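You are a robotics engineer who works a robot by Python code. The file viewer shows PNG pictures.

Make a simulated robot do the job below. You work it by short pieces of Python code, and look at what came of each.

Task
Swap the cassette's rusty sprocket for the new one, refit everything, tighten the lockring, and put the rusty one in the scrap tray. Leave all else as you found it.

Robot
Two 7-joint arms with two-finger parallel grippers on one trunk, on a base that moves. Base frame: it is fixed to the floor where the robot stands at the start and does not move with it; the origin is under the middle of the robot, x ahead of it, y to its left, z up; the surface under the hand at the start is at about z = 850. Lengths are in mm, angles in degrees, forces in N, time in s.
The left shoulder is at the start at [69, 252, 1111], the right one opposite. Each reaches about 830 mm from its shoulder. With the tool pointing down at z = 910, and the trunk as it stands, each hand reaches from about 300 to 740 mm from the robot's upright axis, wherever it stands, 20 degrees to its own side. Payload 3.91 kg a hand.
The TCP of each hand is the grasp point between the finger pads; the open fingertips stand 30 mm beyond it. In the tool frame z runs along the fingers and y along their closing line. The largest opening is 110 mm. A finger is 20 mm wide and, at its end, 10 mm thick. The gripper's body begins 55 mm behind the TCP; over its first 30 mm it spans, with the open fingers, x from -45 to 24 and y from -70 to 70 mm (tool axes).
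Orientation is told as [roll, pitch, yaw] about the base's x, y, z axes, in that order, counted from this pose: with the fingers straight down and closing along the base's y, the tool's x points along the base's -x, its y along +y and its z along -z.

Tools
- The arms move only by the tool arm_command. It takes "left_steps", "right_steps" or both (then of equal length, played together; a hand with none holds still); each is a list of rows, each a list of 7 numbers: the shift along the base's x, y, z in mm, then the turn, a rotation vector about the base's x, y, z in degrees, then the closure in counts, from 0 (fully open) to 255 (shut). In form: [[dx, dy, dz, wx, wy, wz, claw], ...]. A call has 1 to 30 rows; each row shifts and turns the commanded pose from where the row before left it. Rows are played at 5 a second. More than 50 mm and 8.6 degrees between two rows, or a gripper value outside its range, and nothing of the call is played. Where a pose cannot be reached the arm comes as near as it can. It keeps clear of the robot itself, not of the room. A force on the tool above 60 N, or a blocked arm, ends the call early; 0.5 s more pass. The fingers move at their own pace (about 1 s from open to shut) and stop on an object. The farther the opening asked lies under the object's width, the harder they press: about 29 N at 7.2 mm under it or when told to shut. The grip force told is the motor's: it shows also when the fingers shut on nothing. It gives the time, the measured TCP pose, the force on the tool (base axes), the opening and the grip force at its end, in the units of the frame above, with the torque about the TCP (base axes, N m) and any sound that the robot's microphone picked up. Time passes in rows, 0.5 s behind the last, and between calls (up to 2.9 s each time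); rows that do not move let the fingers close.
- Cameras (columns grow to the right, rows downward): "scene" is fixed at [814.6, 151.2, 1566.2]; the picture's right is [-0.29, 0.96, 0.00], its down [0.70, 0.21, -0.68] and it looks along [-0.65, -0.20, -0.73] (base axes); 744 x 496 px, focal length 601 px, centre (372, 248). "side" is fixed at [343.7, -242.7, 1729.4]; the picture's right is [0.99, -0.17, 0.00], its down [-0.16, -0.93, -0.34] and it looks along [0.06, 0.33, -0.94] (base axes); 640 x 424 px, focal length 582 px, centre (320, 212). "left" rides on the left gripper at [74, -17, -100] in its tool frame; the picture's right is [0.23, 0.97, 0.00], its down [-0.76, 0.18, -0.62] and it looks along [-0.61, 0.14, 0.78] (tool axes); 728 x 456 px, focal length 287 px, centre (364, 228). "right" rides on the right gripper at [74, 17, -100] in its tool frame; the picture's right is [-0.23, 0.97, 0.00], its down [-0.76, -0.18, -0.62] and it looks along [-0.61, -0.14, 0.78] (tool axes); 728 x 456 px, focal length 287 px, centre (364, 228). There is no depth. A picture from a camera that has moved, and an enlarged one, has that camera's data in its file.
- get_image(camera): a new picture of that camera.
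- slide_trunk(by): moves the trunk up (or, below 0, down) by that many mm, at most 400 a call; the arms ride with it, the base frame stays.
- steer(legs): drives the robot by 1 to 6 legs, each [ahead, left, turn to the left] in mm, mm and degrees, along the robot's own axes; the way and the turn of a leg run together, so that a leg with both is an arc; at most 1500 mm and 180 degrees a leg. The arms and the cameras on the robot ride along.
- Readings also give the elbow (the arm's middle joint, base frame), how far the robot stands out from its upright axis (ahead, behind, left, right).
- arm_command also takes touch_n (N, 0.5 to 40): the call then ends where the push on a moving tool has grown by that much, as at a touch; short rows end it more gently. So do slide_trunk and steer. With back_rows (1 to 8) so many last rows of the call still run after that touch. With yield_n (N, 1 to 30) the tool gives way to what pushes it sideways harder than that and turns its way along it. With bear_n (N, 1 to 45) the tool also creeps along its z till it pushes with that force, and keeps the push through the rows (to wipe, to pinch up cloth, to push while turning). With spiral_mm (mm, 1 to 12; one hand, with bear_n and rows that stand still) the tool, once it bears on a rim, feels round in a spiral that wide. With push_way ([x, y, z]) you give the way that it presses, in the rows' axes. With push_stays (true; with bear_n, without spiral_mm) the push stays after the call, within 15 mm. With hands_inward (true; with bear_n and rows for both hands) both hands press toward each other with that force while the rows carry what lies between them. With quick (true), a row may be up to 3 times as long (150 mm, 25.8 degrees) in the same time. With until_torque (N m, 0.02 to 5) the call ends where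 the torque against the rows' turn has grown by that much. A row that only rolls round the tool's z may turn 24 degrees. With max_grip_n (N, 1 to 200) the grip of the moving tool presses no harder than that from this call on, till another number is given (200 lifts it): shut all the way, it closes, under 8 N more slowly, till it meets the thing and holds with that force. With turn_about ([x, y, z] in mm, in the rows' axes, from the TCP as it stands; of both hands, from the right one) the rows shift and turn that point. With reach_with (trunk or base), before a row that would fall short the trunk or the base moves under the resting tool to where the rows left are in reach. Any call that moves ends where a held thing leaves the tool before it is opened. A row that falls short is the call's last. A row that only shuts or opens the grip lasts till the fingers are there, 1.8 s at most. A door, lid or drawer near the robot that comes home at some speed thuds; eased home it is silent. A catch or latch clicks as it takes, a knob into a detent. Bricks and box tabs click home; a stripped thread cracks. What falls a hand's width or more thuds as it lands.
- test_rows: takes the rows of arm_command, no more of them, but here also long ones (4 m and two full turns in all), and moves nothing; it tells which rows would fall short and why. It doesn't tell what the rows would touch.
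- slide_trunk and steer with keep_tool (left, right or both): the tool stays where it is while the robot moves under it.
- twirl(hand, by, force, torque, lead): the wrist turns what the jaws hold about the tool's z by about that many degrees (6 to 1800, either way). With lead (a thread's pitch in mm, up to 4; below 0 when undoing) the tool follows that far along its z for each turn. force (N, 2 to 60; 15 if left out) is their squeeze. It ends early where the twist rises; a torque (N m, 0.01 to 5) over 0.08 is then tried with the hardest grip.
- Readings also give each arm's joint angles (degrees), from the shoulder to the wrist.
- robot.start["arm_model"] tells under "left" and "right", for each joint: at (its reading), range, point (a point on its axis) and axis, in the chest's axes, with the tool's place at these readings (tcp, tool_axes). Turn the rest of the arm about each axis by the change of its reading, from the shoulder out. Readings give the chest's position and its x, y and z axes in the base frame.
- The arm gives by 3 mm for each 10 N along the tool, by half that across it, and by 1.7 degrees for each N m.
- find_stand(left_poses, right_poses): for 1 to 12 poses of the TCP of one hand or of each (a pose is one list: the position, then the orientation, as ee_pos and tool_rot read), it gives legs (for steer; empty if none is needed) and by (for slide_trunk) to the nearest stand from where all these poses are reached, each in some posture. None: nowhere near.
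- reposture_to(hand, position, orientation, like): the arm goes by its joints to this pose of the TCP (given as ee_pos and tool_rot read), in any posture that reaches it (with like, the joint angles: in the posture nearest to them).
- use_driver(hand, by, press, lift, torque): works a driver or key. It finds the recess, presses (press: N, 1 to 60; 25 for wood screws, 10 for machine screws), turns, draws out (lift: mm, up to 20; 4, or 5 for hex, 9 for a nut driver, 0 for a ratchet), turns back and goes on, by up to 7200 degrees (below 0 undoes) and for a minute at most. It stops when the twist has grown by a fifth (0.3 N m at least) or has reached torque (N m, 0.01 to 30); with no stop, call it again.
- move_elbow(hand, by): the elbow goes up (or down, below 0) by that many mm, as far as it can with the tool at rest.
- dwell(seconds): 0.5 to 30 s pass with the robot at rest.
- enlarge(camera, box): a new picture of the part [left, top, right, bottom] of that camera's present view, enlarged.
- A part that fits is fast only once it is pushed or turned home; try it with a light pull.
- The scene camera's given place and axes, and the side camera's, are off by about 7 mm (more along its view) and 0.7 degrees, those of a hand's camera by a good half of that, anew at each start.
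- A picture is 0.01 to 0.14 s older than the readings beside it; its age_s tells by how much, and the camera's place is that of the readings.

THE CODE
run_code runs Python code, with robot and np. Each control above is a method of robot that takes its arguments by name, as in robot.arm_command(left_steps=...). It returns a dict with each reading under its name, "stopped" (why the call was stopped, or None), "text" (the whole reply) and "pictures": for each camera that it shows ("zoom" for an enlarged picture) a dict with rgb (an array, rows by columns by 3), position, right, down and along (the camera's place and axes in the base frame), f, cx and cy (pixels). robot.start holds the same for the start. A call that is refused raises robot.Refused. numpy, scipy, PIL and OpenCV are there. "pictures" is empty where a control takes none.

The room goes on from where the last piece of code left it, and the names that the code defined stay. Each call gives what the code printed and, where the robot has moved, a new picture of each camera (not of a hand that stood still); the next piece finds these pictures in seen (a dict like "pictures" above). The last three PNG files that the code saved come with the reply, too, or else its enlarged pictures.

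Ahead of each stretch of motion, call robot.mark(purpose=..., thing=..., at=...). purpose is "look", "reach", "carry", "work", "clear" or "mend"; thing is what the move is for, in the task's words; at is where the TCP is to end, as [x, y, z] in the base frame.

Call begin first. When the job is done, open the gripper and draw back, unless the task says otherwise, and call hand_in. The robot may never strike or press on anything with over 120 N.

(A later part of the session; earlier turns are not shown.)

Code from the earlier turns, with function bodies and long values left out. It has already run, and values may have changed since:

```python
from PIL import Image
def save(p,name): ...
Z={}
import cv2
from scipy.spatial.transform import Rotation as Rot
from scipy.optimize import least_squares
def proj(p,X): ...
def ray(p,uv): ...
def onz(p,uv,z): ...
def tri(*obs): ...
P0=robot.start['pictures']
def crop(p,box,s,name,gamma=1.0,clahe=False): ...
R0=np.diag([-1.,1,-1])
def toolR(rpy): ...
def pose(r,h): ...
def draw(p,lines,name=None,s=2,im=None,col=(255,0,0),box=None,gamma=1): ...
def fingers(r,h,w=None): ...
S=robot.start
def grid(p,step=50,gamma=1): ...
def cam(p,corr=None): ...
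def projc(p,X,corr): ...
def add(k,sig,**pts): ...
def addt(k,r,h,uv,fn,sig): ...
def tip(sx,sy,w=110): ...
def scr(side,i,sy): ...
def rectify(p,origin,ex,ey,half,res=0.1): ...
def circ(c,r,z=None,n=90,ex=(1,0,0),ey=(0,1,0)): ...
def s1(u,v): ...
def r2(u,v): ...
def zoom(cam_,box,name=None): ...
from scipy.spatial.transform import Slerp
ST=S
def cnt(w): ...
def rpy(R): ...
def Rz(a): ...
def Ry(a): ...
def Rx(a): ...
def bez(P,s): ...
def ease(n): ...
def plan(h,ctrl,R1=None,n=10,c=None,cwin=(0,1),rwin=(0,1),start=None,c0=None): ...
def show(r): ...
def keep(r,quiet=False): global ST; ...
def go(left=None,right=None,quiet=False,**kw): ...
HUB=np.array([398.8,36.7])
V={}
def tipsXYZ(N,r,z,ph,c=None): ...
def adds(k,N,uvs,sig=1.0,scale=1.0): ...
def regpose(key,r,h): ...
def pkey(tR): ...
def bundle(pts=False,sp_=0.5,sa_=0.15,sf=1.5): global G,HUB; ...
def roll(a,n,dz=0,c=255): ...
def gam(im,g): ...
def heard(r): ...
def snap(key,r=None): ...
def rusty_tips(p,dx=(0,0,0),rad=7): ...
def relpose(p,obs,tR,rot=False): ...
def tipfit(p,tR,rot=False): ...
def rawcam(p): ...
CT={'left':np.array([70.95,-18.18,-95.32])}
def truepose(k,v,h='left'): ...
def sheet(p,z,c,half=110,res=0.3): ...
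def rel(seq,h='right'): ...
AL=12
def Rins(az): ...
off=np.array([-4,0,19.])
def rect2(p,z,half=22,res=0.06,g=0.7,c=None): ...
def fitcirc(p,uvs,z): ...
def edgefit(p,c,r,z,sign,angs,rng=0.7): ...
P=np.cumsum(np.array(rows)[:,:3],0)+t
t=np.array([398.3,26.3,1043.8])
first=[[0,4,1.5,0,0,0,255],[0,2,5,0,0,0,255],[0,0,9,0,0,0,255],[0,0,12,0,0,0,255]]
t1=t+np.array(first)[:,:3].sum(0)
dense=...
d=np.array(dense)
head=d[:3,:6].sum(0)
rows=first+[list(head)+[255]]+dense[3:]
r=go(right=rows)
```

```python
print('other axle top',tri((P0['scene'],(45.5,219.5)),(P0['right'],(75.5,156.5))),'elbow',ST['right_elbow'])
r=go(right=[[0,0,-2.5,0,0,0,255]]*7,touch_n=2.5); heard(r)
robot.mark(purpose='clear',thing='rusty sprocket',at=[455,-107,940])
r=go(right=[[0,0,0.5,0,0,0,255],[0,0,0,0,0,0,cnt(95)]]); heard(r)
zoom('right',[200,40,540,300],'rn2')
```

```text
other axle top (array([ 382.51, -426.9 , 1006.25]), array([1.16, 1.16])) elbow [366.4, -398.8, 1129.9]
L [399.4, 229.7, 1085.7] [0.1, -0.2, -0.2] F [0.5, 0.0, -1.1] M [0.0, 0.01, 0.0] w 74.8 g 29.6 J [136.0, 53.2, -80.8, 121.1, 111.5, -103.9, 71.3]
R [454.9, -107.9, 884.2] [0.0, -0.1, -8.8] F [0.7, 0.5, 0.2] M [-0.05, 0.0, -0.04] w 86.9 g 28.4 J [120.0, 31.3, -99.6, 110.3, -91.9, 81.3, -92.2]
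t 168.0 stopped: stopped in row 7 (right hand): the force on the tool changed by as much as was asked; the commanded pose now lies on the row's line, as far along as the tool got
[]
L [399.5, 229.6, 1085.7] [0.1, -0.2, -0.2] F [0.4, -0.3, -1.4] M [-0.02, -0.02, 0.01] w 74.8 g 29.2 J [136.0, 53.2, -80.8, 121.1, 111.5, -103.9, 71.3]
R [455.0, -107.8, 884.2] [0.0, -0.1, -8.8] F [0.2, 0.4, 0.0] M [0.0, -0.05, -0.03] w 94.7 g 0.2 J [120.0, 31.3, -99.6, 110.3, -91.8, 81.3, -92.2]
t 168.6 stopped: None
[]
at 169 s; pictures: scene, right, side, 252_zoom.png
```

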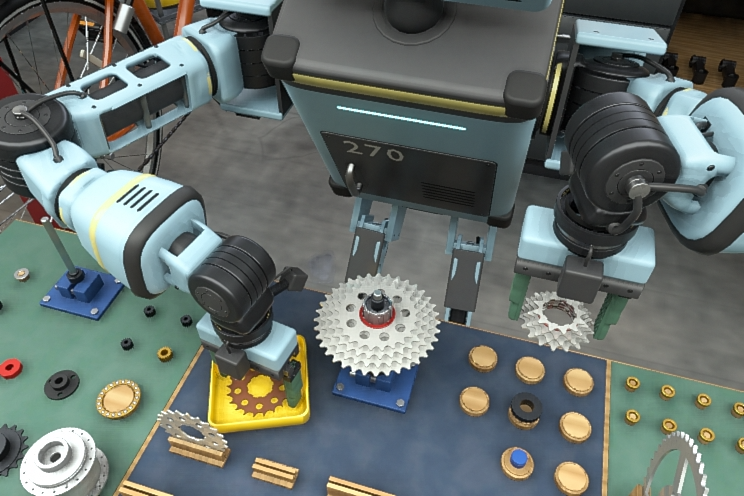

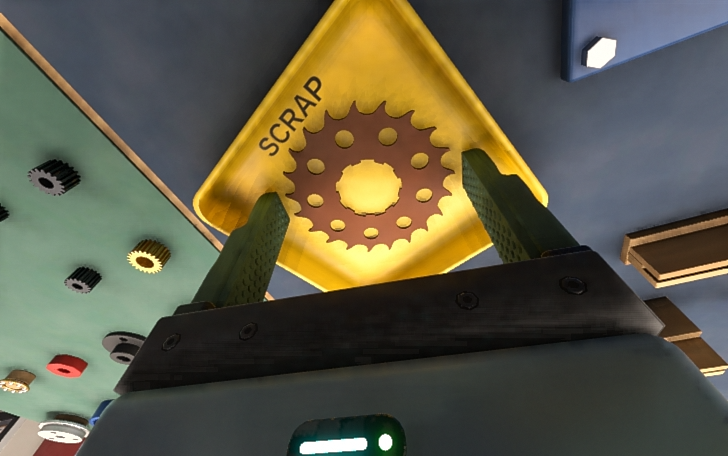

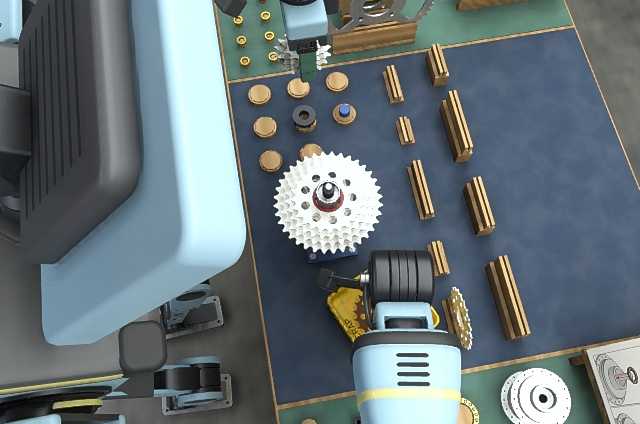

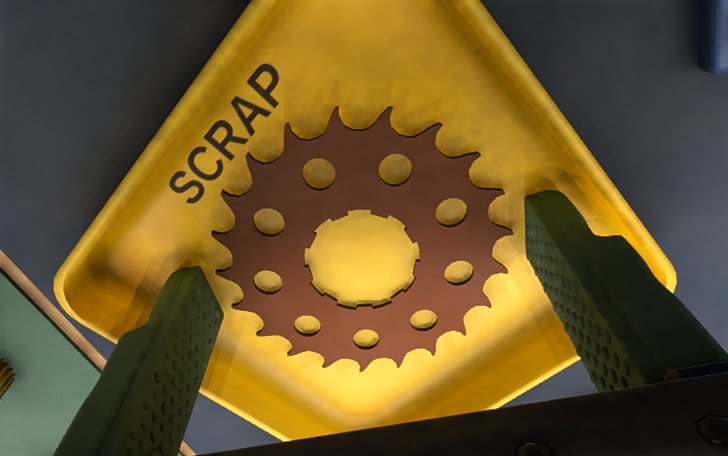

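```python
Rrack=Ry(-AL-1.4)@R0
NEW=np.array([557.4,-143.5,899.0]); TG=NEW-Rrack@off; print(TG)
robot.mark(purpose='reach',thing='new sprocket',at=TG.tolist())
t,R=pose(ST,'right')
pre=TG-22*Rrack[:,2]
rows=plan('right',[t+[0,0,60],(465,-143.5,965),(520,-143.5,975),pre],Rrack,n=12,c=cnt(100),cwin=(0.35,0.8),rwin=(0.2,0.9))
print(np.cumsum(np.array(rows)[:,:3],0)+t)
r=go(right=rows); snap('new_pre')
zoom('right',[230,40,510,270],'ro1'); zoom('scene',[140,370,270,480],'so1')
```

```text
[ 549.11 -143.5   916.56]
[[ 455.01 -107.83  886.89]
 [ 455.14 -108.23  894.76]
 [ 455.83 -109.89  907.17]
 [ 458.16 -113.98  922.8 ]
 [ 464.2  -121.14  939.3 ]
 [ 476.28 -130.08  952.94]
 [ 493.78 -137.52  959.92]
 [ 512.25 -141.62  959.47]
 [ 527.4  -143.13  953.72]
 [ 537.35 -143.47  946.15]
 [ 542.48 -143.5   940.17]
 [ 544.01 -143.5   937.96]]
L [399.5, 229.6, 1085.7] [0.1, -0.2, -0.2] F [0.5, -0.4, -1.4] M [0.0, 0.01, 0.01] w 74.8 g 29.4 J [135.9, 53.2, -80.9, 121.1, 111.4, -103.8, 71.3]
R [543.4, -143.4, 938.8] [0.2, -13.0, -0.1] F [-0.6, -0.2, 0.6] M [0.0, 0.01, 0.01] w 98.9 g 0.1 J [124.6, 34.6, -97.2, 103.0, -98.0, 80.4, -110.6]
t 171.3 stopped: None
at 171 s; pictures: scene, right, side, 259_zoom.png, 260_zoom.png
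```

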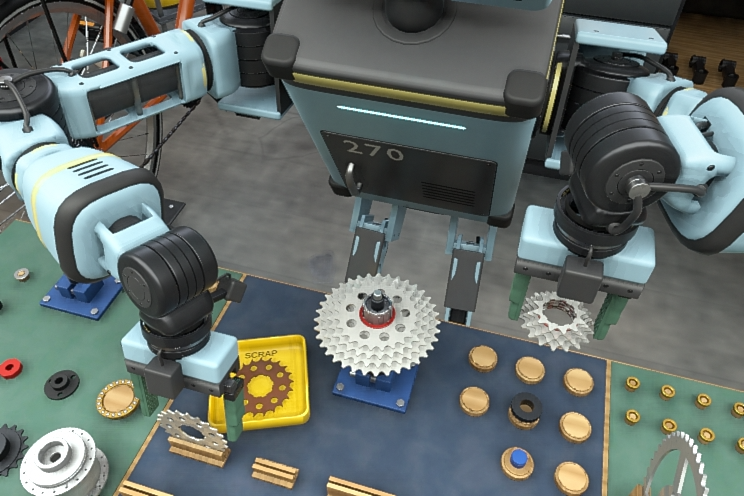

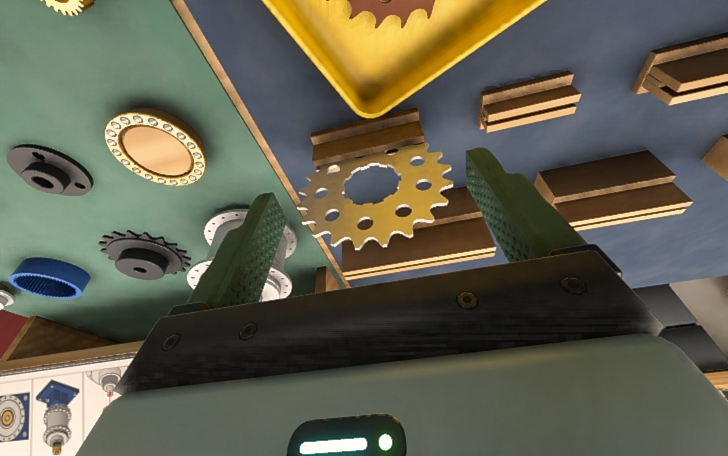

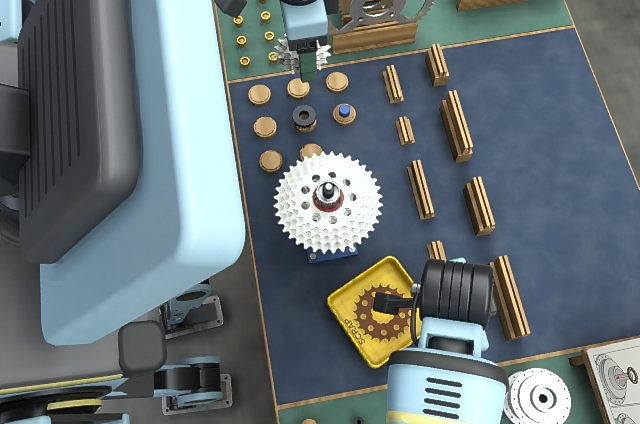

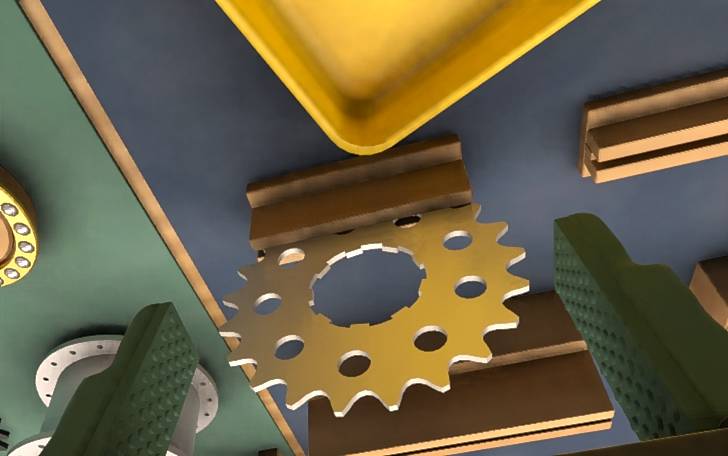

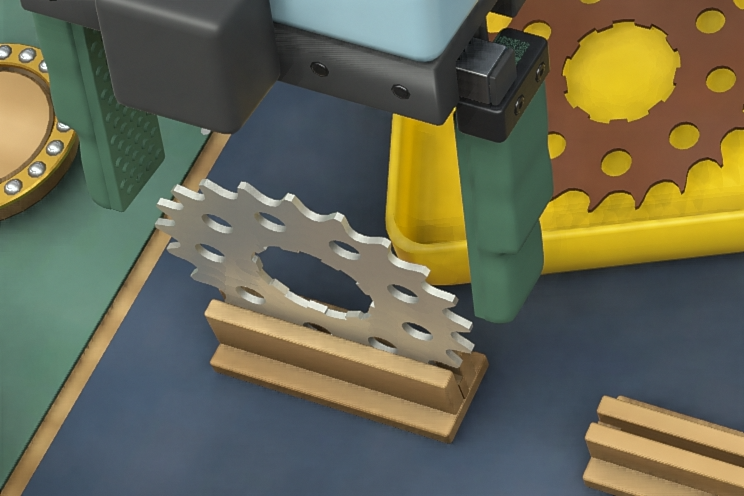

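```python
RC={}
for h in('left','right'):
    t,R=pose(S,h); RC[h]=cam(P0[h])[1]@R
def toolcam(p,h):
    return {'rgb':p['rgb'],'position':CT[h],'right':RC[h][0],'down':RC[h][1],'along':RC[h][2],'f':p['f'],'cx':p['cx'],'cy':p['cy']}
def atpose(p,h,t,R):
    A=RC[h]@R.T
    return {'rgb':p['rgb'],'position':t+R@CT[h],'right':A[0],'down':A[1],'along':A[2],'f':p['f'],'cx':p['cx'],'cy':p['cy']}
HR=30.1
def holeC(ks): a=np.radians(20+40*np.array(ks)); return np.c_[HR*np.cos(a),HR*np.sin(a),0*a]
def edge_search(p,X,Nrm,rng=3.0):
    """X model points, Nrm a second point just outside; returns uv of the strongest colour edge and the normals"""
    im=cv2.GaussianBlur(p['rgb'].astype(np.float32),(0,0),0.7)
    uv=proj(p,X); n=Nrm
    s=np.linspace(-rng,rng,int(rng*8)+1); Q=(uv[:,None]+s[None,:,None]*n[:,None]-0.5).astype(np.float32)
    v=cv2.remap(im,Q[...,0],Q[...,1],cv2.INTER_CUBIC); g=np.linalg.norm(np.gradient(v,axis=1),axis=2)*4
    i=g.argmax(1); ok=(i>0)&(i<len(s)-1)&(g.max(1)>8)
    return uv+s[i][:,None]*n,ok
def fit_holes(p,Rm,c,ks,rh=4.0,its=(3,2,1.5)):
    a=np.radians(np.arange(0,360,10)); U=np.c_[np.cos(a),np.sin(a),0*a]; T=np.c_[-np.sin(a),np.cos(a),0*a]
    C=np.repeat(holeC(ks),len(a),0); U=np.tile(U,(len(ks),1)); T=np.tile(T,(len(ks),1))
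    for rng in its:
        X=(C+rh*U)@Rm.T+c; tv=proj(p,X+0.1*T@Rm.T)-proj(p,X); n=np.c_[tv[:,1],-tv[:,0]]; n/=np.linalg.norm(n,axis=1)[:,None]
        q,ok=edge_search(p,X,n,rng)
        def f(x):
            Xn=(C+x[6]*U)@(Rot.from_rotvec(np.radians(x[3:6])).as_matrix()@Rm).T+c+x[:3]
            return ((proj(p,Xn)-q)*n).sum(1)[ok]
        s=least_squares(f,[0,0,0,0,0,0,rh],loss='cauchy',f_scale=0.4)
        Rm=Rot.from_rotvec(np.radians(s.x[3:6])).as_matrix()@Rm; c=c+s.x[:3]; rh=s.x[6]
    return Rm,c,rh,np.median(np.abs(s.fun)),ok.sum()
def pnp_holes(p,Rm,c,ks,uvs):
    C=holeC(ks)
    s=least_squares(lambda x:(proj(p,C@(Rot.from_rotvec(np.radians(x[3:])).as_matrix()@Rm).T+c+x[:3])-np.array(uvs)).ravel(),np.zeros(6))
    return Rot.from_rotvec(np.radians(s.x[3:])).as_matrix()@Rm,c+s.x[:3],np.abs(s.fun).max()
t,R=pose(ST,'right'); pc=toolcam(Z['ro1'],'right')
# sprocket frame: x to the notch side (+y world), y up, z = x cross y = +x world (so the seen face is -z)
Rw=np.array([[0,1,0],[0,0,1],[1,0,0]],float).T
ks=[-1,0,1,2,3,4,5]; uvs=[(458,240),(471,287),(430,338),(355,363),(289,347),(268,303),(291,257)]
Rm,c,e=pnp_holes(pc,R.T@Rw,R.T@(NEW-t),ks,uvs); print(e)
Rm,c,rh,e,n=fit_holes(pc,Rm,c,ks); print(rh,e,n)
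cm=c+0.9*Rm[:,2]; print('centre tool',cm,'world',t+R@cm); print('axes world\n',R@Rm); print('axes tool\n',Rm)
draw(pc,[circ(c+Rm@q,rh,ex=Rm[:,0],ey=Rm[:,1]) for q in holeC(range(9))]+[circ(c,44.7,ex=Rm[:,0],ey=Rm[:,1]),circ(c,17.3,ex=Rm[:,0],ey=Rm[:,1])],'a.png',s=3,box=(200,180,560,440))
```

```text
0.6001219192953045
4.431885776615667 0.22452639869384827 236
centre tool [-5.33  0.49 43.87] world [ 558.46 -142.78  897.25]
axes world
 [[ 0.   -0.02  1.  ]
 [ 1.    0.   -0.  ]
 [-0.    1.    0.02]]
axes tool
 [[ 0.   -0.21 -0.98]
 [ 1.    0.   -0.  ]
 [ 0.   -0.98  0.21]]
at 171 s; pictures: a.png
```

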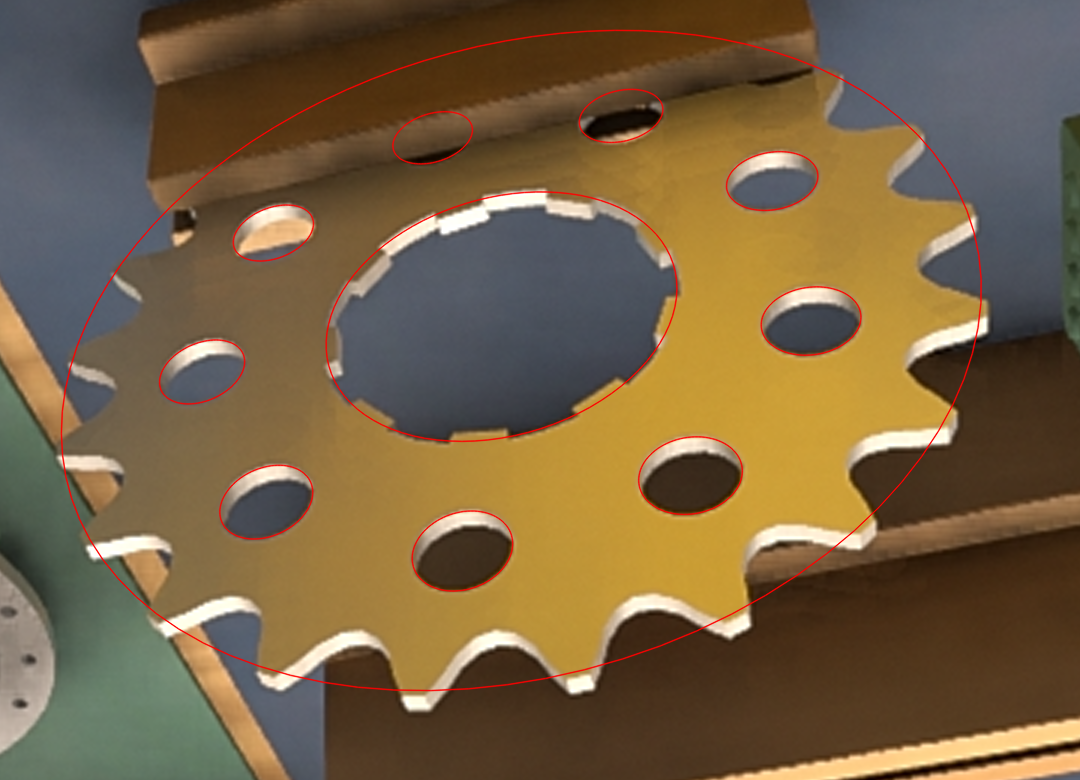

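```python
HR=29.8
Rm,c,rh,e,n=fit_holes(pc,Rm,c*0.99+0.01*CT['right'],ks,rh); cm=c+0.9*Rm[:,2]; print(cm,rh,e)
d=R@(cm-off); print(d)
rows=plan('right',[t+d],None,n=5,c=cnt(96))+[[0,0,0,0,0,0,255]]*3
r=go(right=rows); heard(r); snap('new_grip')
zoom('right',[230,60,510,290],'ro2'); zoom('scene',[140,370,270,480],'so2')
pc=toolcam(Z['ro2'],'right')
Rm,c,rh,e,n=fit_holes(pc,Rm,c-(cm-off),ks,rh,its=(6,4,2,1.5)); print(c+0.9*Rm[:,2],rh,e,n); print(Rm)
```

```text
[-4.53  0.64 42.42] 4.386319480266302 0.22105410535402428
[  5.78   0.71 -22.69]
L [399.4, 229.7, 1085.7] [0.1, -0.2, -0.2] F [-0.1, -0.9, -1.1] M [0.02, 0.01, 0.0] w 74.8 g 28.4 J [135.9, 53.2, -80.9, 121.1, 111.4, -103.8, 71.3]
R [550.2, -140.2, 915.0] [0.2, -13.0, -0.1] F [-0.1, 1.0, -0.3] M [0.01, 0.0, 0.02] w 86.9 g 28.4 J [122.3, 33.7, -98.2, 101.1, -100.2, 78.4, -110.9]
t 173.5 stopped: None
['left_mean force: [0.0, 0.04, -1.42]', 'right_mean force: [-0.08, -0.47, 0.18]']
[-3.98 -0.07 17.78] 3.746683478667846 0.4546820809879434 208
[[-0.   -0.2  -0.98]
 [ 1.    0.   -0.  ]
 [ 0.   -0.98  0.2 ]]
at 174 s; pictures: scene, right, side, 267_zoom.png, 268_zoom.png
```

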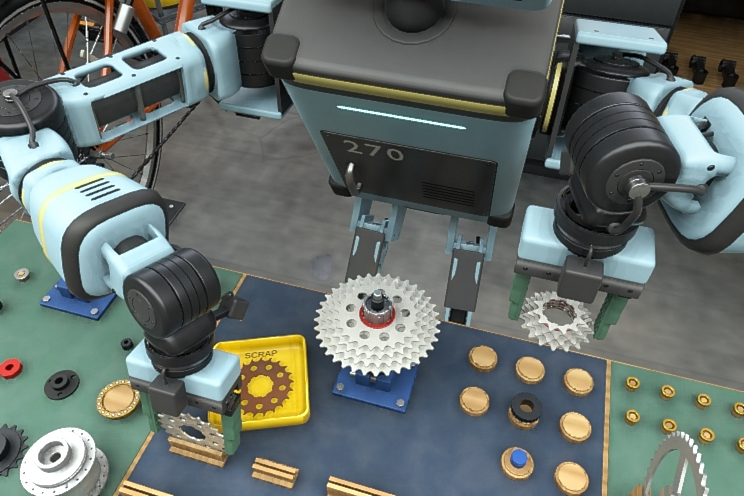

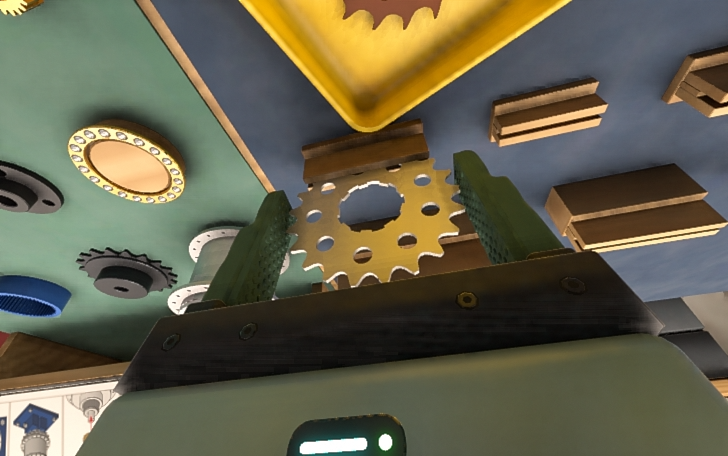

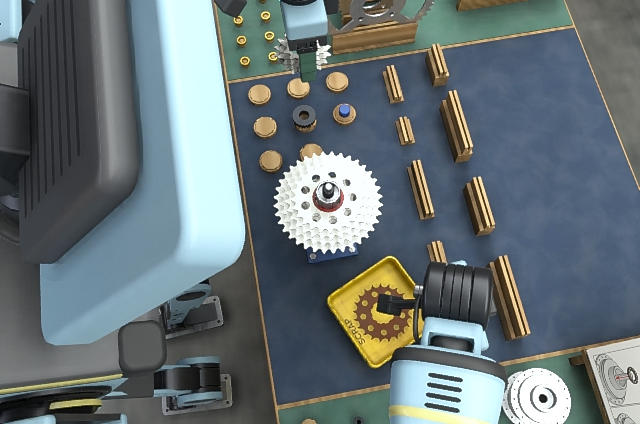

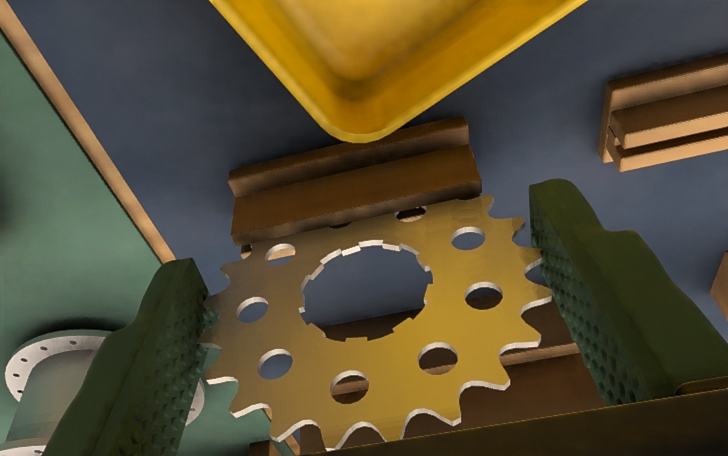

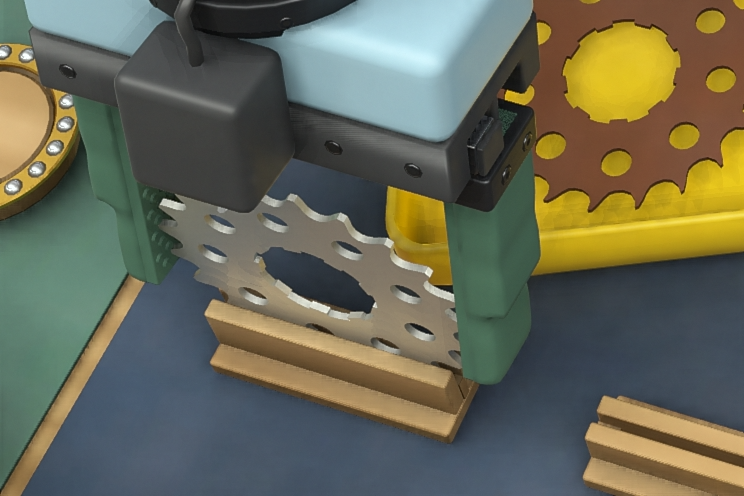

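```python
AM=S['arm_model']
def fk(h,q,st=None):
    st=st or ST; m=AM[h]; pts=np.array(m['point'],float); ax=np.array(m['axis'],float); tcp=np.array(m['tcp'],float); Rt=np.array(m['tool_axes'],float).T
    for i in range(7):
        Ri=Rot.from_rotvec(np.radians(q[i]-m['at'][i])*ax[i]/np.linalg.norm(ax[i])).as_matrix(); p=pts[i].copy()
        pts[i+1:]=(pts[i+1:]-p)@Ri.T+p; ax[i+1:]=ax[i+1:]@Ri.T; tcp=Ri@(tcp-p)+p; Rt=Ri@Rt
    C=np.array(st['chest axes']).T; o=np.array(st['chest position'])
    return C@tcp+o,C@Rt,pts@C.T+o
tt,RR,pp=fk('right',ST['right_joint angles']); print(tt,rpy(RR),pp[3],ST['right_elbow'])
def ik(h,t,R,q0,w=0.02):
    lo,hi=np.array(AM[h]['range']).T
    def f(q):
        a,b,_=fk(h,q); return np.r_[a-t,3*Rot.from_matrix(b@R.T).as_rotvec(degrees=True),w*(q-q0)]
    s=least_squares(f,np.clip(q0,lo+.1,hi-.1),bounds=(lo,hi)); return s.x,np.abs(s.fun[:6]).max()
def boxpts(x,y,z,n=5):
    return np.array(np.meshgrid(np.linspace(*x,n),np.linspace(*y,n),np.linspace(*z,n))).reshape(3,-1).T
def handpts(w,h='right'):
    sy=1 if h=='right' else -1
    return np.vstack([boxpts((-10,10),(w/2,w/2+14),(-45,30)),boxpts((-10,10),(-w/2-14,-w/2),(-45,30)),boxpts((-24,24),(-70,70),(-105,-55),7),boxpts((-45,-24),(-22,22),(-95,-55),7),boxpts((60,100),(sy*17-20,sy*17+20),(-125,-88)),boxpts((-45,45),(-45,45),(-240,-105))])
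CONE=[(75,979.4,982),(67,983.5,986.2),(59,987.7,990.4),(51,991.9,994.5),(21,994,997),(17.3,950,1014.5),(7.6,950,1027.5),(5,950,1036.8),(40,850,979)]
def clear_cas(X):
    r=np.hypot(*(X[:,:2]-HUB).T); out=[]
    for R_,z0,z1 in CONE: out.append(np.hypot(np.maximum(r-R_,0),np.maximum(np.maximum(z0-X[:,2],X[:,2]-z1),0)).min())
    return min(out)
offN=np.array([-4.2,0,18.5]); nN=np.array([np.cos(np.radians(12)),0,-np.sin(np.radians(12))])
a=np.radians(np.arange(0,360,10)); disc=np.vstack([offN+rr*(np.cos(a)[:,None]*[0,1,0]+np.sin(a)[:,None]*np.cross(nN,[0,1,0])) for rr in(17,30,45)])
Ri=Rins(100); HUBR=np.array([398.4,37.1])
t0=np.array([549.3,-142.5,916.0]); R0_=pose(ST,'right')[1]
lift=[[-0.02*d,0,d,0,0,0,255] for d in(2,4,7,9,10)]; t1=t0+np.array(lift)[:,:3].sum(0)
tI=np.array([*HUBR,1046])-Ri@offN
swing=plan('right',[t1+[0,0,110],(480,-70,1130),tI+[0,0,50],tI],Ri,n=22,c=255,start=(t1,R0_),rwin=(0,0.86))
print(np.abs(np.array(swing)).max(0),np.linalg.norm(np.array(swing)[:,3:6],axis=1).max())
q=np.array(ST['right_joint angles'],float); tc,Rc=t0.copy(),R0_.copy()
for row in lift+swing:
    tc=tc+row[:3]; Rc=Rot.from_rotvec(np.radians(row[3:6])).as_matrix()@Rc; q,e=ik('right',tc,Rc,q); pp=fk('right',q)[2]
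    print(tc.round(0),'hand',round(clear_cas(handpts(89)@Rc.T+tc)),'disc',round(clear_cas(disc@Rc.T+tc)),'elbow',pp[3].round(0),'wrist',pp[5].round(0),q.round(0),round(e,1))
for z in(1012,1004,1002): print(z,clear_cas(handpts(89)@Ri.T+np.array([*HUB,z])-Ri@offN))
```

```text
[ 550.18 -141.53  916.39] [  0.18 -13.17  -0.13] [ 360.16 -411.51 1135.26] [359.5, -413.7, 1136.2]
[ 14.63  16.18  16.98   4.24   5.06   4.16 255.  ] 7.8021339388657
[ 549. -142.  918.] hand 72 disc 148 elbow [ 360. -413. 1136.] wrist [ 506. -143. 1103.] [ 122.   34.  -98.  101. -100.   79. -111.] 0.0
[ 549. -142.  922.] hand 72 disc 147 elbow [ 359. -413. 1138.] wrist [ 506. -143. 1107.] [ 123.   34.  -98.  101. -100.   79. -111.] 0.0
[ 549. -142.  929.] hand 73 disc 144 elbow [ 359. -413. 1141.] wrist [ 506. -143. 1114.] [ 123.   34.  -97.  101.  -99.   80. -111.] 0.0
[ 549. -142.  938.] hand 75 disc 142 elbow [ 358. -413. 1146.] wrist [ 506. -143. 1123.] [ 124.   34.  -97.  101.  -98.   80. -111.] 0.0
[ 549. -142.  948.] hand 78 disc 139 elbow [ 358. -413. 1150.] wrist [ 506. -143. 1133.] [ 125.   34.  -96.  101.  -97.   81. -112.] 0.0
[ 549. -142.  950.] hand 80 disc 139 elbow [ 358. -414. 1149.] wrist [ 513. -148. 1136.] [ 125.   34.  -96.  100.  -94.   81. -112.] 0.0
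[ 549. -142.  955.] hand 86 disc 139 elbow [ 357. -415. 1148.] wrist [ 522. -154. 1142.] [ 124.   34.  -94.   98.  -91.   82. -112.] 0.0
[ 548. -142.  963.] hand 96 disc 138 elbow [ 357. -416. 1148.] wrist [ 531. -161. 1151.] [ 124.   35.  -93.   96.  -87.   82. -111.] 0.0
[ 547. -141.  974.] hand 111 disc 135 elbow [ 356. -417. 1148.] wrist [ 541. -170. 1161.] [ 124.   35.  -91.   94.  -82.   84. -110.] 0.0
[ 545. -139.  987.] hand 114 disc 130 elbow [ 356. -417. 1148.] wrist [ 550. -179. 1173.] [ 124.   35.  -89.   91.  -77.   85. -109.] 0.0
[ 542. -135. 1003.] hand 111 disc 122 elbow [ 355. -418. 1149.] wrist [ 558. -188. 1185.] [ 124.   35.  -87.   89.  -72.   86. -107.] 0.0
[ 536. -129. 1019.] hand 109 disc 110 elbow [ 355. -419. 1150.] wrist [ 563. -196. 1195.] [ 124.   35.  -85.   87.  -67.   87. -104.] 0.0
[ 529. -121. 1036.] hand 108 disc 96 elbow [ 354. -420. 1150.] wrist [ 565. -202. 1204.] [124.  35. -83.  86. -62.  87. -99.] 0.0
[ 519. -111. 1052.] hand 108 disc 81 elbow [ 353. -423. 1148.] wrist [ 564. -207. 1211.] [123.  36. -82.  87. -57.  85. -94.] 0.0
[ 508.  -98. 1067.] hand 100 disc 69 elbow [ 350. -427. 1146.] wrist [ 558. -209. 1213.] [123.  37. -80.  88. -52.  83. -88.] 0.0
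[ 494.  -84. 1079.] hand 91 disc 64 elbow [ 348. -432. 1141.] wrist [ 549. -208. 1212.] [122.  38. -79.  91. -48.  79. -83.] 0.0
[ 480.  -68. 1088.] hand 81 disc 65 elbow [ 345. -437. 1136.] wrist [ 536. -205. 1207.] [120.  39. -78.  94. -45.  74. -77.] 0.0
[ 466.  -52. 1093.] hand 76 disc 59 elbow [ 342. -442. 1129.] wrist [ 521. -201. 1198.] [119.  40. -77.  99. -43.  67. -72.] 0.0
[ 451.  -36. 1096.] hand 71 disc 43 elbow [ 339. -446. 1121.] wrist [ 504. -194. 1186.] [117.  41. -77. 103. -41.  60. -67.] 0.0
[ 438.  -21. 1095.] hand 56 disc 36 elbow [ 336. -450. 1113.] wrist [ 487. -187. 1172.] [116.  41. -77. 107. -40.  53. -63.] 0.0
[ 426.   -7. 1091.] hand 46 disc 36 elbow [ 334. -452. 1104.] wrist [ 471. -180. 1157.] [114.  42. -78. 111. -40.  46. -59.] 0.0
[ 416.    4. 1085.] hand 41 disc 35 elbow [ 333. -453. 1096.] wrist [ 456. -174. 1140.] [112.  42. -79. 114. -41.  40. -57.] 0.0
[ 408.   12. 1077.] hand 41 disc 30 elbow [ 331. -454. 1087.] wrist [ 444. -169. 1123.] [110.  42. -80. 117. -41.  34. -56.] 0.0
[ 404.   17. 1068.] hand 41 disc 24 elbow [ 330. -454. 1078.] wrist [ 436. -166. 1107.] [108.  42. -80. 119. -41.  30. -55.] 0.0
[ 402.   20. 1060.] hand 41 disc 19 elbow [ 330. -453. 1074.] wrist [ 434. -164. 1100.] [108.  42. -81. 119. -42.  30. -55.] 0.0
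[ 401.   20. 1056.] hand 37 disc 16 elbow [ 330. -453. 1071.] wrist [ 434. -163. 1095.] [107.  42. -81. 119. -42.  30. -56.] 0.0
[ 401.   20. 1054.] hand 36 disc 15 elbow [ 330. -453. 1070.] wrist [ 434. -163. 1094.] [107.  42. -81. 119. -42.  29. -56.] 0.0
1012 7.6012093784520625
1004 1.4357594713396793
1002 0.0
at 174 s; pictures: none, as the robot has not moved
```

```python
def track(h,va,vb,n=12):
    ta,Ra=pose(va,h); tb,Rb=pose(vb,h); q=np.array(va[h+'_joint angles'],float); sl=Slerp([0,1],Rot.from_matrix([Ra,Rb]))
    for s in np.linspace(0,1,n+1)[1:]: q,e=ik(h,ta+(tb-ta)*s,sl(s).as_matrix(),q)
    print('pred',fk(h,q)[2][3].round(0),q.round(0),'real',vb[h+'_elbow'],vb[h+'_joint angles'])
track('right',V['st_wait'],V['ru_over']); track('right',V['sp3'],V['ru_tray']); track('right',V['ru_tray'],V['new_pre']); track('left',V['st_up1'],V['st_wait']); track('left',V['b2'],V['b3'])
# elbow range at the insertion pose
tF=np.array([*HUBR,1006])-Ri@offN; q=np.array([107,42,-81,119,-42,29,-56.])
for d in(0,10,20,30,40,50):
    q0=q.copy(); q0[0]+=d; q0[2]-=0.3*d
    def f(x):
        a,b,_=fk('right',x); return np.r_[a-tF,3*Rot.from_matrix(b@Ri.T).as_rotvec(degrees=True),x[0]-q0[0],0.001*(x-q0)]
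    s=least_squares(f,q0); print(s.x.round(0),fk('right',s.x)[2][3].round(0),np.abs(s.fun[:6]).max().round(1))
```

```text
pred [ 396. -267. 1177.] [127.   8. -80. 101. -79.  99. -85.] real [386.0, -268.0, 1218.2] [136.5, 8.3, -88.8, 100.6, -71.8, 90.4, -87.4]
pred [ 367. -399. 1137.] [ 123.   31. -101.  110.  -89.   81.  -92.] real [366.4, -398.8, 1129.9] [121.3, 31.5, -98.9, 110.7, -90.3, 82.2, -92.2]
pred [ 357. -416. 1151.] [ 125.   35.  -98.  103.  -97.   80. -111.] real [358.2, -415.6, 1148.8] [124.6, 34.6, -97.2, 103.0, -98.0, 80.4, -110.6]
pred [ 277.  501. 1195.] [ 137.   53.  -82.  121.  112. -103.   71.] real [276.2, 500.7, 1186.6] [136.3, 53.2, -80.7, 121.0, 111.7, -104.1, 71.3]
pred [ 356.  342. 1261.] [145.  21. -97. 111. 115. -84. 127.] real [352.6, 339.9, 1261.0] [148.1, 20.6, -98.3, 110.6, 116.5, -83.2, 126.6]
[107.  42. -89. 118. -35.  26. -69.] [ 329. -453. 1068.] 0.0
[ 117.   42. -100.  118.  -14.   23.  -86.] [ 335. -451. 1108.] 0.0
[ 127.   39. -112.  118.   10.   23. -108.] [ 341. -441. 1149.] 0.0
[ 137.   35. -125.  118.   35.   26. -130.] [ 344. -422. 1195.] 0.0
[ 147.   28. -138.  118.   56.   35. -146.] [ 345. -388. 1246.] 0.0
[ 157.   14. -153.  118.   73.   51. -157.] [ 338. -319. 1302.] 0.0
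at 174 s; pictures: none, as the robot has not moved
```

```python
robot.mark(purpose='carry',thing='new sprocket',at=(np.array([*HUBR,1007])-Ri@offN).tolist())
r=go(right=[[-0.02*d,0,d,0,0,0,255] for d in(2,4,5,5,5,5,5,3)],touch_n=8); heard(r)
if r['stopped'] is None:
    r=keep(robot.move_elbow(hand='right',by=55)); print(r['right_elbow'])
    snap('new_up'); zoom('right',[230,60,510,290],'ro3')
    t,R=pose(ST,'right')
    swing=plan('right',[t+[0,0,110],(480,-70,1130),tI+[0,0,50],tI],Ri,n=22,c=255,rwin=(0,0.86))
    q=np.array(ST['right_joint angles'],float); tc,Rc=t.copy(),R.copy()
    for i,row in enumerate(swing):
        tc=tc+row[:3]; Rc=Rot.from_rotvec(np.radians(row[3:6])).as_matrix()@Rc; q,e=ik('right',tc,Rc,q); pp=fk('right',q)[2]
        if i%3==0: print(tc.round(0),'elbow',pp[3].round(0),q.round(0),round(e,1))
    print(robot.test_rows(right_steps=swing)['text'])
```

```text
L [399.5, 229.6, 1085.7] [0.1, -0.2, -0.2] F [0.0, -0.3, -0.2] M [0.01, 0.0, 0.01] w 74.8 g 29.3 J [135.9, 53.2, -80.9, 121.1, 111.4, -103.8, 71.3]
R [547.4, -142.1, 949.9] [0.1, -13.0, -0.1] F [0.5, -0.1, -1.1] M [-0.01, -0.01, 0.0] w 86.9 g 28.9 J [125.1, 34.0, -96.0, 101.6, -97.2, 81.6, -111.5]
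t 175.4 stopped: None
[]
L [399.6, 229.5, 1085.8] [0.1, -0.2, -0.2] F [0.4, 0.1, -1.2] M [-0.02, 0.01, -0.02] w 74.8 g 28.7 J [136.3, 53.2, -80.6, 121.0, 111.8, -104.2, 71.3]
R [547.5, -142.3, 950.0] [0.2, -13.0, -0.1] F [-0.2, -0.6, 0.0] M [0.0, -0.02, -0.02] w 86.9 g 28.9 J [138.6, 31.2, -113.1, 101.7, -87.9, 69.6, -111.0]
t 176.6 stopped: None
[352.8, -401.1, 1209.3]
[ 547. -142.  952.] elbow [ 352. -403. 1205.] [ 138.   32. -112.  100.  -85.   70. -112.] 0.0
[ 546. -141.  975.] elbow [ 350. -411. 1199.] [ 137.   33. -108.   94.  -72.   73. -113.] 0.0
[ 535. -129. 1021.] elbow [ 347. -417. 1197.] [ 136.   35. -102.   88.  -56.   78. -108.] 0.0
[ 507.  -98. 1068.] elbow [ 341. -428. 1192.] [135.  37. -97.  88. -41.  76. -95.] 0.0
[ 465.  -52. 1094.] elbow [ 333. -445. 1179.] [132.  40. -95.  99. -30.  61. -81.] 0.0
[ 425.   -7. 1091.] elbow [ 330. -455. 1156.] [128.  43. -94. 111. -24.  40. -72.] 0.0
[ 404.   17. 1068.] elbow [ 332. -456. 1123.] [121.  43. -94. 119. -22.  26. -71.] 0.0
[ 401.   20. 1054.] elbow [ 334. -454. 1115.] [119.  42. -94. 119. -23.  25. -72.] 0.0
every row is in reach
at 177 s; pictures: scene, right, side, 276_zoom.png
```

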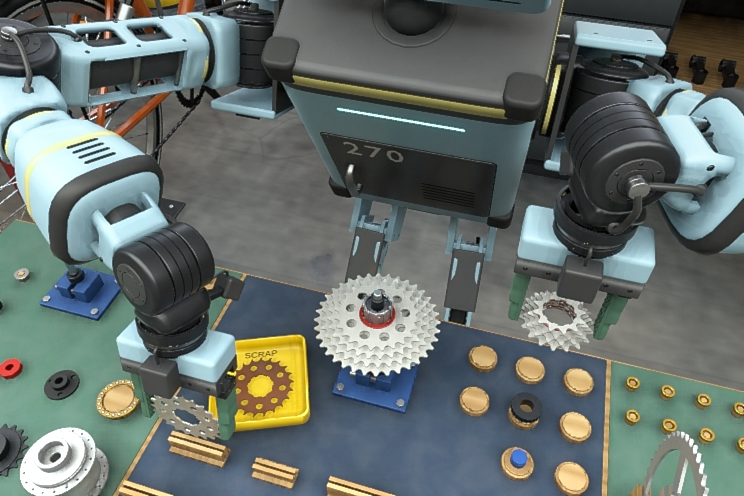

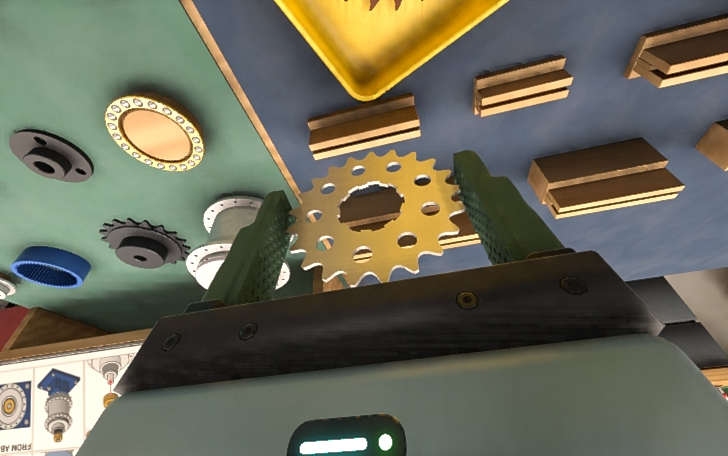

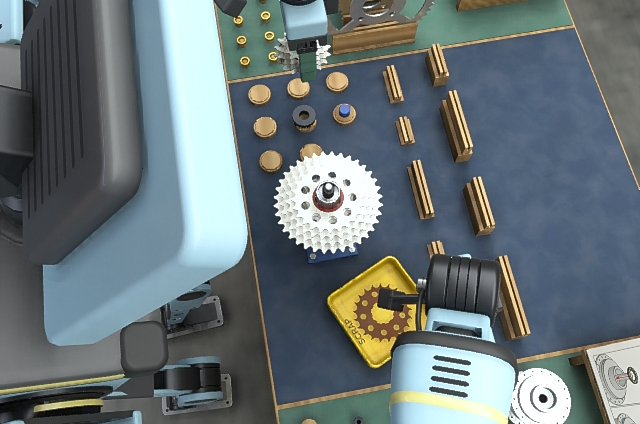

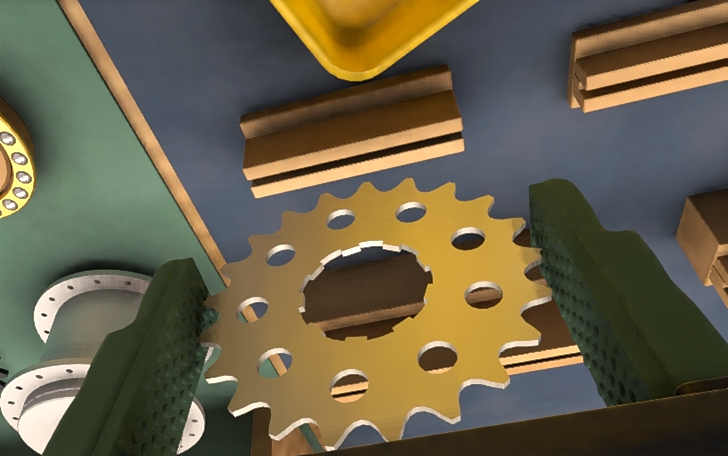

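```python
pc=toolcam(Z['ro3'],'right')
ks=[-2,-1,0,1,2,3,4,5,6]; uvs=[(411,213),(468,238),(484,295),(437,359),(350,387),(275,364),(253,310),(281,255),(341,219)]
Rm,c,e=pnp_holes(pc,Rm,c,ks,uvs); print(e)
Rm,c,rh,e,n=fit_holes(pc,Rm,c,ks,4.39,its=(1.6,1.3,1.3)); offN=c+0.9*Rm[:,2]; RmN=Rm.copy(); print(offN,rh,e,n); print(Rm.round(4).tolist())
# target: sprocket x (notch) at world azimuth 10 deg, seen face (-z) up
Rs=np.array([[np.cos(np.radians(10)),np.sin(np.radians(10)),0],[np.sin(np.radians(10)),-np.cos(np.radians(10)),0],[0,0,-1]]).T
Ri2=Rs@RmN.T; print(Rot.from_matrix(Ri2@Ri.T).as_rotvec(degrees=True))
Ri=Ri2; tI=np.array([*HUBR,1046])-Ri@offN
t,R=pose(ST,'right')
swing=plan('right',[t+[0,0,110],(480,-70,1130),tI+[0,0,50],tI],Ri,n=23,c=255,rwin=(0,0.86))
r=go(right=swing); heard(r); print(r['right_elbow']); snap('new_over')
zoom('right',[230,60,510,290],'rp1'); zoom('scene',[325,250,435,345],'sp1')
```

```text
1.1863186174502118
[-3.09 -0.09 17.9 ] 4.401696416113394 0.23146794738144055 306
[[0.0001, -0.1887, -0.982], [1.0, 0.0016, -0.0002], [0.0016, -0.982, 0.1887]]
[ 1.11  0.19 -0.09]
L [399.5, 229.7, 1085.7] [0.1, -0.2, -0.2] F [0.5, -0.6, -1.3] M [0.0, 0.0, -0.01] w 74.8 g 29.0 J [135.8, 53.3, -80.9, 121.1, 111.4, -103.8, 71.2]
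R [402.5, 20.6, 1052.1] [-0.2, 78.8, -80.1] F [-0.7, -0.4, -0.6] M [0.0, -0.01, 0.02] w 86.9 g 29.2 J [116.4, 42.2, -93.2, 118.2, -23.0, 25.1, -73.4]
t 181.4 stopped: None
[]
[334.9, -450.8, 1109.8]
at 181 s; pictures: scene, right, side, 284_zoom.png, 285_zoom.png
```

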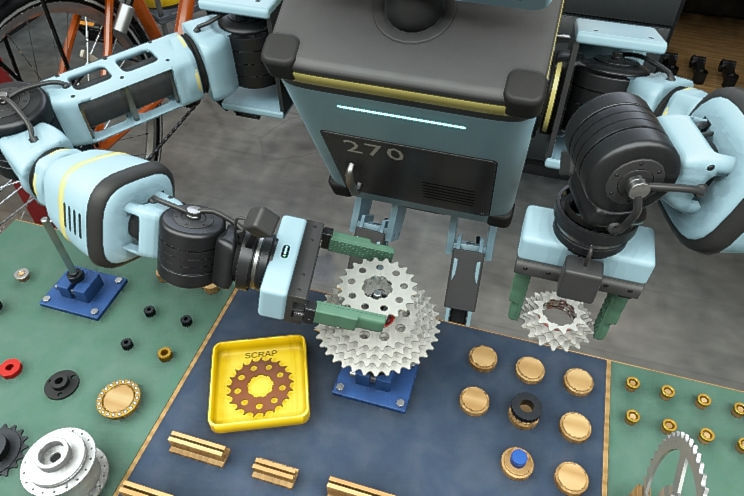

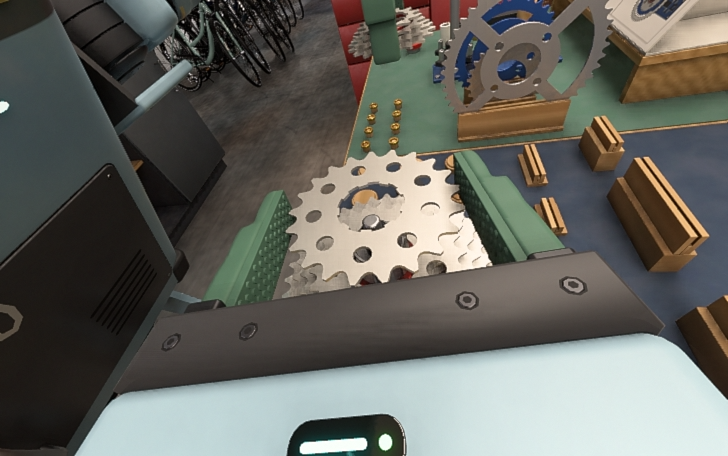

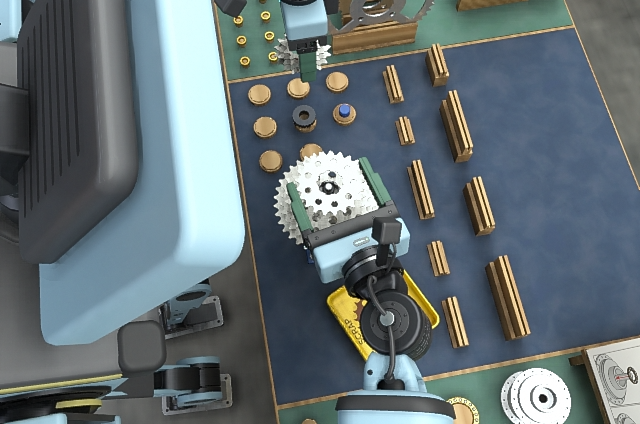

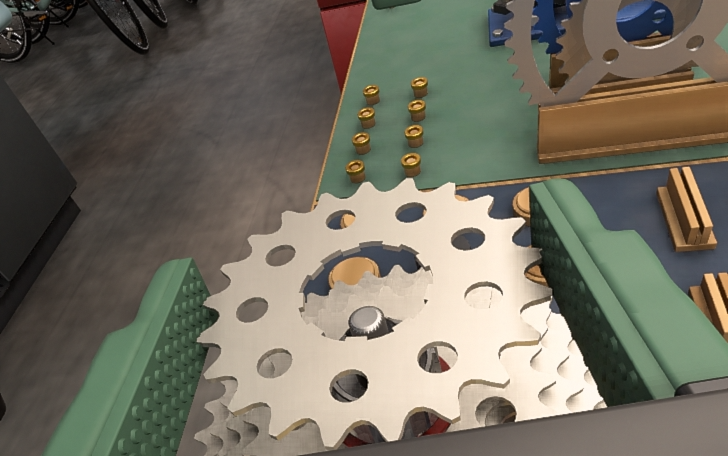

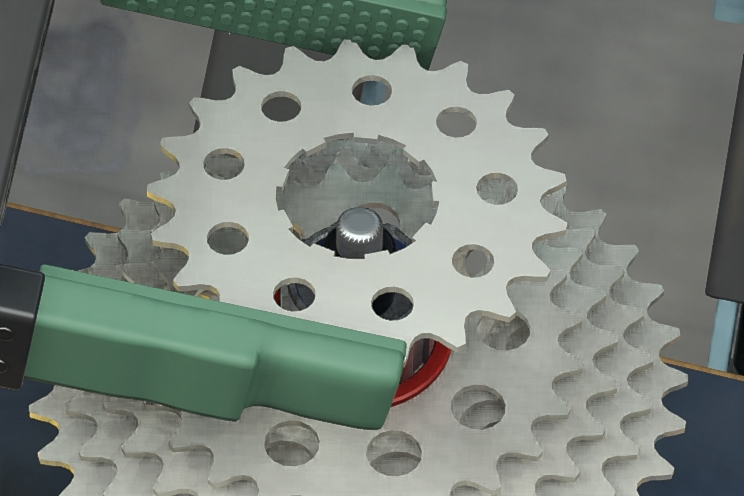

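```python
def fit_multi(ps,Rm,c,kss,rh=4.39,its=(4,2.5,1.5,1.5),HR_=None):
    a=np.radians(np.arange(0,360,10)); U0=np.c_[np.cos(a),np.sin(a),0*a]; T0=np.c_[-np.sin(a),np.cos(a),0*a]
    for rng in its:
        D=[]
        for p,ks in zip(ps,kss):
            C=np.repeat(holeC(ks),len(a),0); U=np.tile(U0,(len(ks),1)); T=np.tile(T0,(len(ks),1)); M=C+rh*U
            X=M@Rm.T+c; tv=proj(p,X+0.1*T@Rm.T)-proj(p,X); n=np.c_[tv[:,1],-tv[:,0]]; n/=np.linalg.norm(n,axis=1)[:,None]
            q,ok=edge_search(p,X,n,rng); D.append((p,M[ok],q[ok],n[ok]))
        def f(x):
            Rn=Rot.from_rotvec(np.radians(x[3:6])).as_matrix()@Rm
            return np.concatenate([((proj(p,M@Rn.T+c+x[:3])-q)*n).sum(1) for p,M,q,n in D])
        s=least_squares(f,np.zeros(6),loss='cauchy',f_scale=0.4)
        Rm=Rot.from_rotvec(np.radians(s.x[3:6])).as_matrix()@Rm; c=c+s.x[:3]
    return Rm,c,np.median(np.abs(s.fun))
def outline(Rm,c): return [circ(c+Rm@q,4.39,ex=Rm[:,0],ey=Rm[:,1]) for q in holeC(range(9))]+[circ(c,17.3,ex=Rm[:,0],ey=Rm[:,1])]
zoom('side',[285,150,375,220],'dp1'); zoom('right',[330,0,460,80],'rstack')
t,R=pose(ST,'right'); Rw=R@RmN; cw=t+R@offN+[0,0,0.9]; print('by reading',cw,Rw.round(3).tolist())
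im1=draw(Z['sp1'],outline(Rw,cw),s=1); im2=draw(Z['dp1'],outline(Rw,cw),s=1)
Image.fromarray(np.hstack([im1[:424],im2])).save('a.png'); crop(Z['rstack'],[0,0,728,456],1.3,'b.png')
```

```text
by reading [ 399.44   37.28 1046.49] [[0.984, 0.177, 0.0], [0.177, -0.984, -0.006], [-0.001, 0.006, -1.0]]
at 181 s; pictures: a.png, b.png
```

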